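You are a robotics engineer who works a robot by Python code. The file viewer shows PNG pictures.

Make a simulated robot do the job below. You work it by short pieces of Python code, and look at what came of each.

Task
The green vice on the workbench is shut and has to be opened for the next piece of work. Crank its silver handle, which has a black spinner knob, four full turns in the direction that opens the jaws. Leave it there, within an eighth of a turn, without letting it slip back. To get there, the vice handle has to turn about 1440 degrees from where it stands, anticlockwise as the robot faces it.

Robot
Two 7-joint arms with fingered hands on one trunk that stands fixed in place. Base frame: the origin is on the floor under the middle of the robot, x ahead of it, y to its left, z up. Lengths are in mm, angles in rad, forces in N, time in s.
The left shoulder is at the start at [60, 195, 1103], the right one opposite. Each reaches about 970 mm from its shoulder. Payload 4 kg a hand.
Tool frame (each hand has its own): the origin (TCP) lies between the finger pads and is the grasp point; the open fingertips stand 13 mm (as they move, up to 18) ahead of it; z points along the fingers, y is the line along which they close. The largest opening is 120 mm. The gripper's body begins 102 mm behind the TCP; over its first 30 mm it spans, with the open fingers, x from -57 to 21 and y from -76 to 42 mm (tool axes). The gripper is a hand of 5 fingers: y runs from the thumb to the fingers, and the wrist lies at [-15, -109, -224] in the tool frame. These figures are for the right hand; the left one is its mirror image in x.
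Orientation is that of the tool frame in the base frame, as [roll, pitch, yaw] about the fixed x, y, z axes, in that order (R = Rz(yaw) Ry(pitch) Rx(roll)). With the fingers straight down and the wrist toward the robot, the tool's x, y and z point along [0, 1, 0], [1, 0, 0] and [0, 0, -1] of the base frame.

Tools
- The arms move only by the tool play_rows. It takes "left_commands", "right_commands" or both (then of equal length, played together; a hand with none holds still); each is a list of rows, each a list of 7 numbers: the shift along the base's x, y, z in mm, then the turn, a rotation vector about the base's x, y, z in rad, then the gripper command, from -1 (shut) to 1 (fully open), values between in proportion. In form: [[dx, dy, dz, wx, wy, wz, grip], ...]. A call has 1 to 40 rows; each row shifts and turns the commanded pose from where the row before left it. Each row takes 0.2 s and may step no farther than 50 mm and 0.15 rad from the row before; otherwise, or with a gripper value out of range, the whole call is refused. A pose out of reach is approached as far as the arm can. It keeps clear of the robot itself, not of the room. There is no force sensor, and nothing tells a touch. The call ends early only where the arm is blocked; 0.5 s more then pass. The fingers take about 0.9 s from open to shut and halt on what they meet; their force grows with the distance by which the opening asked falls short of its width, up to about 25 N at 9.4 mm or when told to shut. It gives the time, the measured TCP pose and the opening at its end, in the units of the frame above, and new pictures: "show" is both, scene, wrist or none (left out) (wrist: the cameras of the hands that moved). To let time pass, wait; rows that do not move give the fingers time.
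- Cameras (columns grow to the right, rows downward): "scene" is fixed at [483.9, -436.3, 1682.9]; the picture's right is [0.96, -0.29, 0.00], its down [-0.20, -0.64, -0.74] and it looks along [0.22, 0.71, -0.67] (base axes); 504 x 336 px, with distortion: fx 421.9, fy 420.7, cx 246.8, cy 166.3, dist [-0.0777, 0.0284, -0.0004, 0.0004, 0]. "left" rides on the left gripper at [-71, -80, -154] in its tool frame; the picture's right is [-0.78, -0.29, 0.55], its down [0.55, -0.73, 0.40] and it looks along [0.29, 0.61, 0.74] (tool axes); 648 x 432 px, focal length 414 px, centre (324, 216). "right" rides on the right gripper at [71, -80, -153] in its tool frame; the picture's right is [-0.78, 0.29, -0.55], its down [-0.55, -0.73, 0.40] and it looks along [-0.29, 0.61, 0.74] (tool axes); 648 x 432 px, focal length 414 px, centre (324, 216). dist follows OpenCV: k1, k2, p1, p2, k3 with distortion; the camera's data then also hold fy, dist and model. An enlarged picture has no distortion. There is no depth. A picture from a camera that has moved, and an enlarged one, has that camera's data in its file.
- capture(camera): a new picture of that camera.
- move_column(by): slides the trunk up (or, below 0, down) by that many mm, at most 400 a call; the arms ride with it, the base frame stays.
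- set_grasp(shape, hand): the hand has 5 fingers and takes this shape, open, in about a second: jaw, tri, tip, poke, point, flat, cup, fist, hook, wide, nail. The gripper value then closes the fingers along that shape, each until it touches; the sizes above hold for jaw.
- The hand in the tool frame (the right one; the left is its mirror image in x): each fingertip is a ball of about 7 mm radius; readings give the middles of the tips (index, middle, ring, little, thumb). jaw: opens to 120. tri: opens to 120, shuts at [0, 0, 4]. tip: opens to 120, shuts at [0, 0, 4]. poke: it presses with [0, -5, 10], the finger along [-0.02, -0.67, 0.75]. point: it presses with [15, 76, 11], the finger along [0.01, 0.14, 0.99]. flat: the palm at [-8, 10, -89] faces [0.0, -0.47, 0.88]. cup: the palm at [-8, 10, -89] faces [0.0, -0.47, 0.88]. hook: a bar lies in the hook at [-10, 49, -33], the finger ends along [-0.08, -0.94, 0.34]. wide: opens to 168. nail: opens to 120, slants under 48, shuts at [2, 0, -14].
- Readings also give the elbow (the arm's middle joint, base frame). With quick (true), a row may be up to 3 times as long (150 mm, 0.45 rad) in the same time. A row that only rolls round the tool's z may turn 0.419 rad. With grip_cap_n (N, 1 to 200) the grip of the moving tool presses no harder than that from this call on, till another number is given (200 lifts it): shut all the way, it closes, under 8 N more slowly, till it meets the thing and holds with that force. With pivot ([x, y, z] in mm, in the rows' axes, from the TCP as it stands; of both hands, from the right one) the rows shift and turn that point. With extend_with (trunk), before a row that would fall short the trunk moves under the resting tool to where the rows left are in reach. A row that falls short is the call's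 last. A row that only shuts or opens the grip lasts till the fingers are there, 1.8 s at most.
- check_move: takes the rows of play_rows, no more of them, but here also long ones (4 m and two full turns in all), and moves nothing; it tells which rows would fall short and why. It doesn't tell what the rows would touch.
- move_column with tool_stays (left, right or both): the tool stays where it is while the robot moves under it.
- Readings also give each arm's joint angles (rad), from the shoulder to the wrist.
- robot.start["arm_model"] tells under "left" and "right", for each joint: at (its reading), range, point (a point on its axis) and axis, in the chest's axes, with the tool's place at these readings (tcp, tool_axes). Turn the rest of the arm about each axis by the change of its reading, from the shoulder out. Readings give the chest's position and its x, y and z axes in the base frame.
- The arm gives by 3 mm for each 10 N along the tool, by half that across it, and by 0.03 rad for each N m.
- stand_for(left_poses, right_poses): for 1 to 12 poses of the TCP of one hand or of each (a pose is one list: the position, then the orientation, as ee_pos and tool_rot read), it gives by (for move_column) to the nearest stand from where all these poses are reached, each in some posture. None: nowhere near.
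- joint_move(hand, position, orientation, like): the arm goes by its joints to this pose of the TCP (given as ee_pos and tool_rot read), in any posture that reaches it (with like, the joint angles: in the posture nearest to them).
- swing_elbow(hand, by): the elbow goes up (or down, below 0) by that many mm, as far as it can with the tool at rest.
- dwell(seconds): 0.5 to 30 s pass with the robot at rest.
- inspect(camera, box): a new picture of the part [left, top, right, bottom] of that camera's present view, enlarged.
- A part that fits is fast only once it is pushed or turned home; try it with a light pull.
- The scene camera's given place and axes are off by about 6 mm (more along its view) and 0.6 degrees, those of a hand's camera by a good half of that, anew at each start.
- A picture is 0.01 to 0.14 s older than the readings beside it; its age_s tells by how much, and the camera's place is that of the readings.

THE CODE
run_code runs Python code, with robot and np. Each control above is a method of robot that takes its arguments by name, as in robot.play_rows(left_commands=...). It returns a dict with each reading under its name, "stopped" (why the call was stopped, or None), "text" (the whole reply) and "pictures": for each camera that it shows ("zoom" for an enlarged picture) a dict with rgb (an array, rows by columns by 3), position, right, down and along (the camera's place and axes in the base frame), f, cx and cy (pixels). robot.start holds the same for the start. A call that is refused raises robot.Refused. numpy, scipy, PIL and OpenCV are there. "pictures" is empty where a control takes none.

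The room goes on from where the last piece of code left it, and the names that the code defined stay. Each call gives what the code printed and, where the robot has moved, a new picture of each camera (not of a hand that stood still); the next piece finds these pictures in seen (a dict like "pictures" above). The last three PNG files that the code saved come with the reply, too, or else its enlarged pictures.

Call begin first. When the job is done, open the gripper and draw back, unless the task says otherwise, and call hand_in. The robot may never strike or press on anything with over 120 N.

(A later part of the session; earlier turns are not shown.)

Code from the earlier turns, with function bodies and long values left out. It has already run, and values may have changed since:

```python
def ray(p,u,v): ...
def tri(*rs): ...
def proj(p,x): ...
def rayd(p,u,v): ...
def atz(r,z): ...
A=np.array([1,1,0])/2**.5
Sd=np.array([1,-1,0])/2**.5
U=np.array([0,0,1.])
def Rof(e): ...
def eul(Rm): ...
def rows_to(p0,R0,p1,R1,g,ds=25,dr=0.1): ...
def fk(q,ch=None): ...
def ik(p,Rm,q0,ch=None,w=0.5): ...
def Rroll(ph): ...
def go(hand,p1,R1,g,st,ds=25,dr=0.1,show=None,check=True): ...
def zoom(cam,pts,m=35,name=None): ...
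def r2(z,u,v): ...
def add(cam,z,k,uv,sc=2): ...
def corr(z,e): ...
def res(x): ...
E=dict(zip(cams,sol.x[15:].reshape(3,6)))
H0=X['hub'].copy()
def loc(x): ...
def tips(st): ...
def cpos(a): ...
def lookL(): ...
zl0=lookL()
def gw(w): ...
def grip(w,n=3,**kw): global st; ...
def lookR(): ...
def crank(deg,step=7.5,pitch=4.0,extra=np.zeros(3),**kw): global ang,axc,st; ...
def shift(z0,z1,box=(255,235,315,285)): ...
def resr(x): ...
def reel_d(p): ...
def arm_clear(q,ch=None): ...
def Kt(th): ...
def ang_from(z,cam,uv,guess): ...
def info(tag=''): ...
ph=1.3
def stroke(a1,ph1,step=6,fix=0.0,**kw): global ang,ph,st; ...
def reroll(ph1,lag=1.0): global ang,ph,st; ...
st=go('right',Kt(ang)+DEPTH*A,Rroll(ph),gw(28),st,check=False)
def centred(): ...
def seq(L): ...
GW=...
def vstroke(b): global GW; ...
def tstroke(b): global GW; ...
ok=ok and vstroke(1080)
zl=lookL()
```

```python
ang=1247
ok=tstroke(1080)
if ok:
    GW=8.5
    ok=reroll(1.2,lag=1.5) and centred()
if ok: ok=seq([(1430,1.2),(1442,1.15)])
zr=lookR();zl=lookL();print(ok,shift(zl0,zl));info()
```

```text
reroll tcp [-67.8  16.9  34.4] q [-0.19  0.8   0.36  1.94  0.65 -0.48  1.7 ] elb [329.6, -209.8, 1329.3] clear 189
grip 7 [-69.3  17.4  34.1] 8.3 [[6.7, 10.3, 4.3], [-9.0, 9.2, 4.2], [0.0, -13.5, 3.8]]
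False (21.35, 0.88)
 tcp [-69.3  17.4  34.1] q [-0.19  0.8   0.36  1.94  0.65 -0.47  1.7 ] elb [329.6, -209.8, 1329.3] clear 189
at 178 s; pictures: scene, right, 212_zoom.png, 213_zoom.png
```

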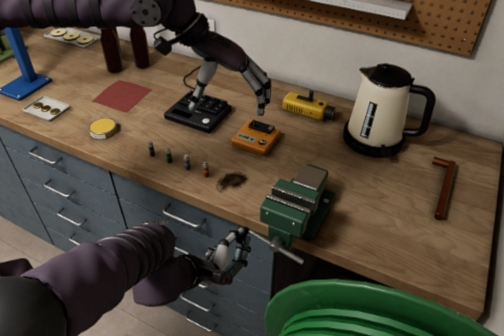

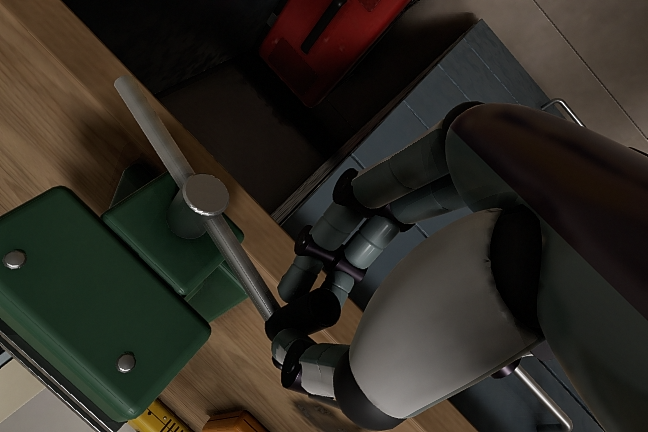

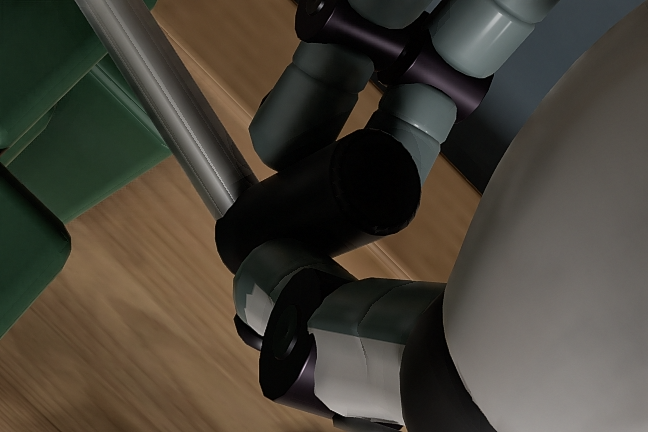

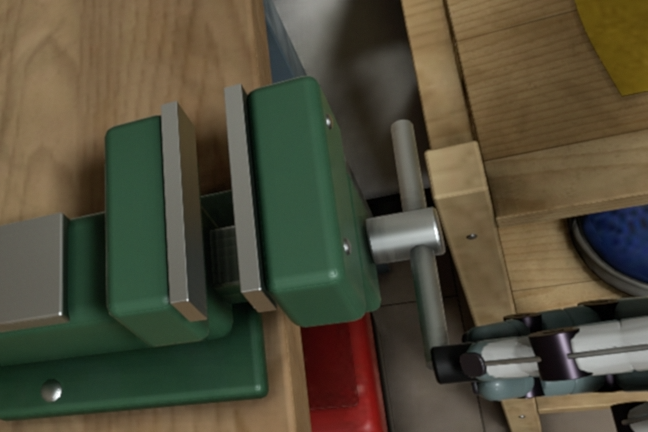

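```python
b=1080
ok=seq([(b+200,1.25),(b+230,0.9),(b+260,0.5),(b+290,0.1),(b+310,-0.15),(b+325,-0.25),(b+337,-0.3)])
if ok:
    GW=8.5
    reroll(1.2,lag=1.5); ok=centred()
if ok: ok=seq([(1430,1.2),(1442,1.15)])
zr=lookR();zl=lookL();print(ok,shift(zl0,zl));info()
```

```text
ang 1280 ph 1.25 rel 182  err r/t/out [ 0.6  0.6 -0.6] w 8.9 [[8.7, 9.6], [-9.0, 7.9], [-0.7, -13.9]] q6 -0.59 clr 174 rot [ 0.    -0.002 -0.   ]
ang 1310 ph 0.90 rel 192  err r/t/out [ 0.2 -0.7 -0.5] w 7.9 [[8.6, 10.0], [-9.0, 7.9], [0.2, -15.2]] q6 -0.88 clr 180 rot [-0.002 -0.006 -0.008]
ang 1340 ph 0.50 rel 199  err r/t/out [-0.3 -1.4 -1.6] w 9.5 [[8.6, 10.0], [-9.0, 7.9], [-1.6, -16.1]] q6 -1.15 clr 184 rot [-0.002 -0.008  0.002]
ang 1370 ph 0.10 rel 206  err r/t/out [-0.5 -1.3 -0.8] w 9.5 [[8.6, 10.0], [-9.0, 7.9], [-1.6, -16.1]] q6 -1.37 clr 188 rot [-0.001 -0.008 -0.   ]
ang 1390 ph -0.15 rel 211  err r/t/out [-0.6 -1.5 -0.5] w 9.1 [[7.1, 9.2], [-9.0, 7.9], [0.4, -15.3]] q6 -1.48 clr 190 rot [-0.001 -0.005  0.006]
ang 1405 ph -0.25 rel 221  err r/t/out [-0.9 -0.2 -0.9] w 9.1 [[7.1, 9.2], [-9.2, 9.0], [-0.3, -15.1]] q6 -1.50 clr 186 rot [ 0.001 -0.004  0.   ]
ang 1417 ph -0.30 rel 230  err r/t/out [-0.7 -0.9 -1.4] w 10.5 [[7.1, 9.2], [-9.2, 9.0], [0.9, -15.3]] q6 -1.51 clr 182 rot [ 0.    -0.004  0.003]
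reroll tcp [ 63.9 -28.9  40.2] q [-0.02  0.89  0.27  1.8   0.24 -0.38  1.86] elb [356.9, -246.5, 1290.6] clear 101
grip 8.5 [ 63.3 -29.1  40. ] 10.9 [[8.5, 9.9, 4.3], [-9.1, 10.4, 3.6], [-0.1, -14.3, 2.7]]
ang 1430 ph 1.20 rel -31  err r/t/out [-1.4 -1.2  1.2] w 10.5 [[8.5, 9.9], [-8.9, 10.5], [1.2, -13.1]] q6 -0.35 clr 99 rot [ 0.006  0.004 -0.003]
ang 1442 ph 1.15 rel -22  err r/t/out [-1.2 -1.5 -0.2] w 10.6 [[7.9, 11.6], [-9.0, 12.2], [0.9, -13.1]] q6 -0.36 clr 102 rot [0.001 0.005 0.   ]
True (24.63, 0.86)
 tcp [69.3  0.9 39.2] q [-0.09  0.83  0.21  1.8   0.28 -0.36  1.84] elb [344.0, -233.2, 1314.1] clear 102
at 198 s; pictures: scene, right, 228_zoom.png, 229_zoom.png
```

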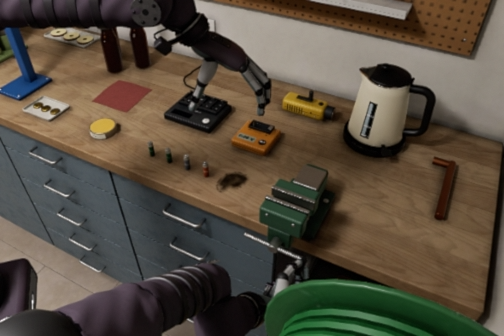

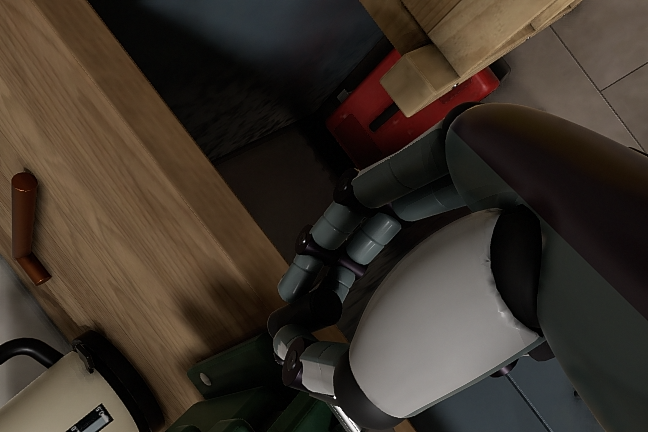

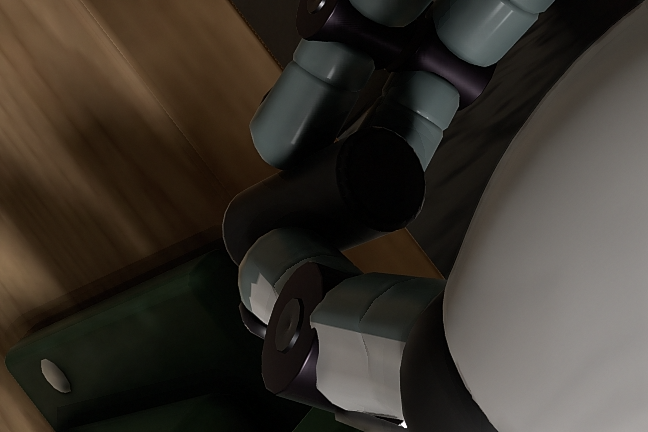

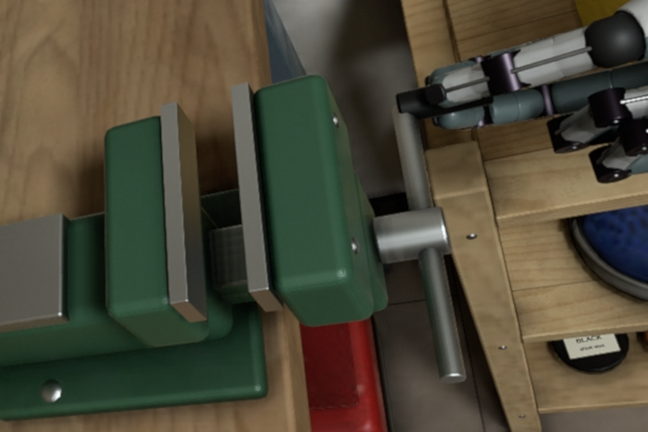

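```python
st=robot.play_rows(right_commands=[[0,0,0,0,0,0,gw(40)]]*3)
st=go('right',np.array(st['right_ee_pos'])-45*A,Rroll(ph),gw(40),st,ds=10);info()
st=go('right',H0-150*A-45*Sd+40*U,Rroll(0.8),gw(40),st,ds=20);info()
st=robot.play_rows(right_commands=[[0,0,0,0,0,0,1]]*2)
robot.dwell(seconds=5)
zl=lookL();print(shift(zl0,zl))
Hn=H0-24*A
zr=zoom('right',[Hn,Kt(1440),Hn-70*Sd],m=30)
zz=corr(zr,E['r'])
for t in (1430,1440,1450): print(t,proj(zz,Kt(t)))
print(proj(zz,Hn))
zs=robot.inspect(camera='scene',box=[230,150,350,280])
```

```text
tcp [68.4  1.2 84.3] q [ 0.02  0.76  0.28  1.96  0.21 -0.43  1.85] elb [326.8, -271.5, 1321.1] clear 99
 tcp [-43.6  38.9 151. ] q [-0.24  0.63  0.24  2.36  0.43 -0.95  1.64] elb [288.1, -223.9, 1370.9] clear 210
(24.6, 0.86)
1430 [300.979  58.479]
1440 [274.881  58.524]
1450 [248.941  63.147]
[299.532 233.555]
at 210 s; pictures: scene, right, 238_zoom.png, 240_zoom.png, 241_zoom.png
```

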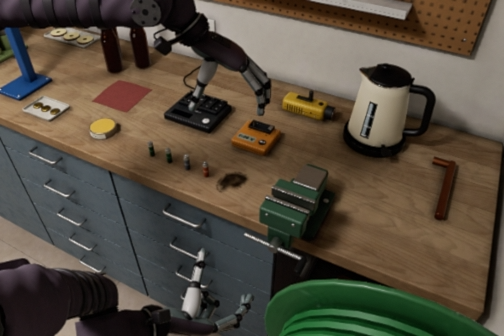

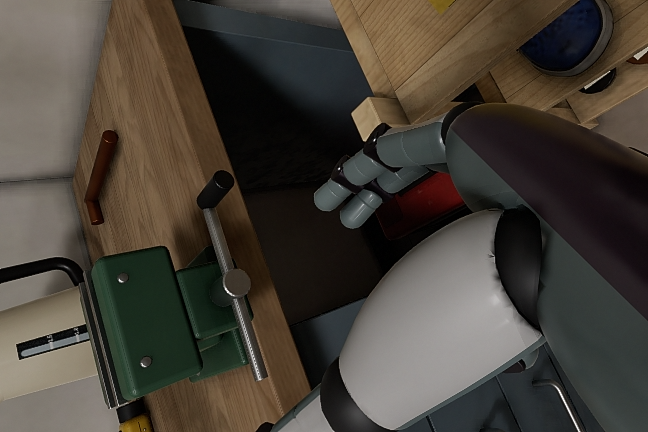

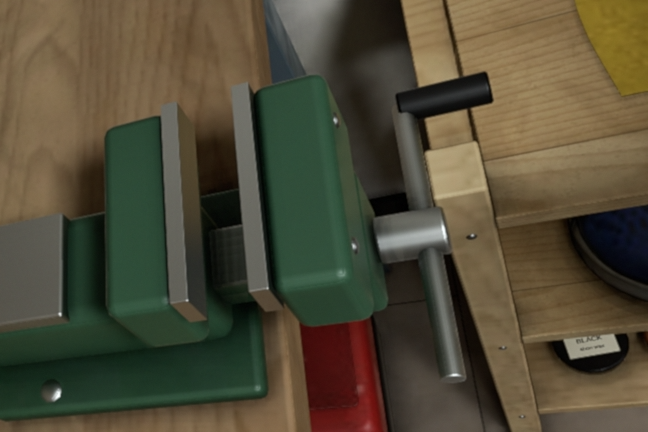

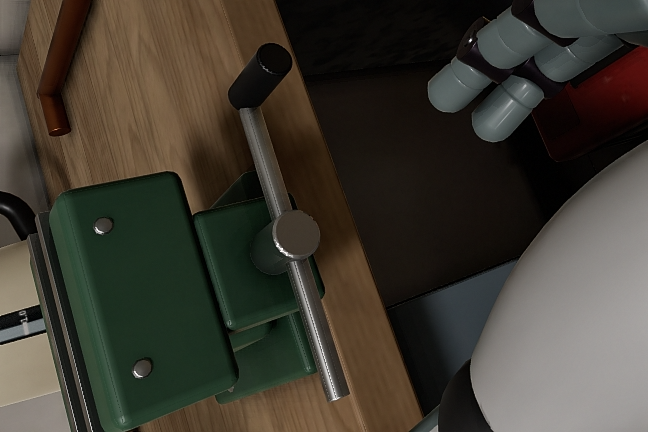

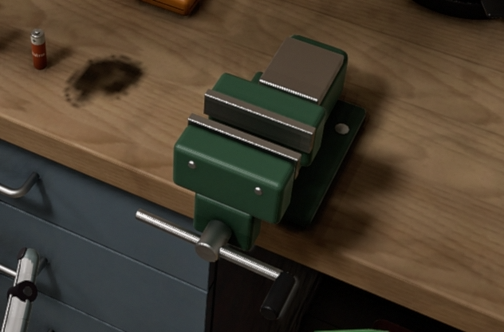

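Request:
hand_in()

```text
Handed in.
```

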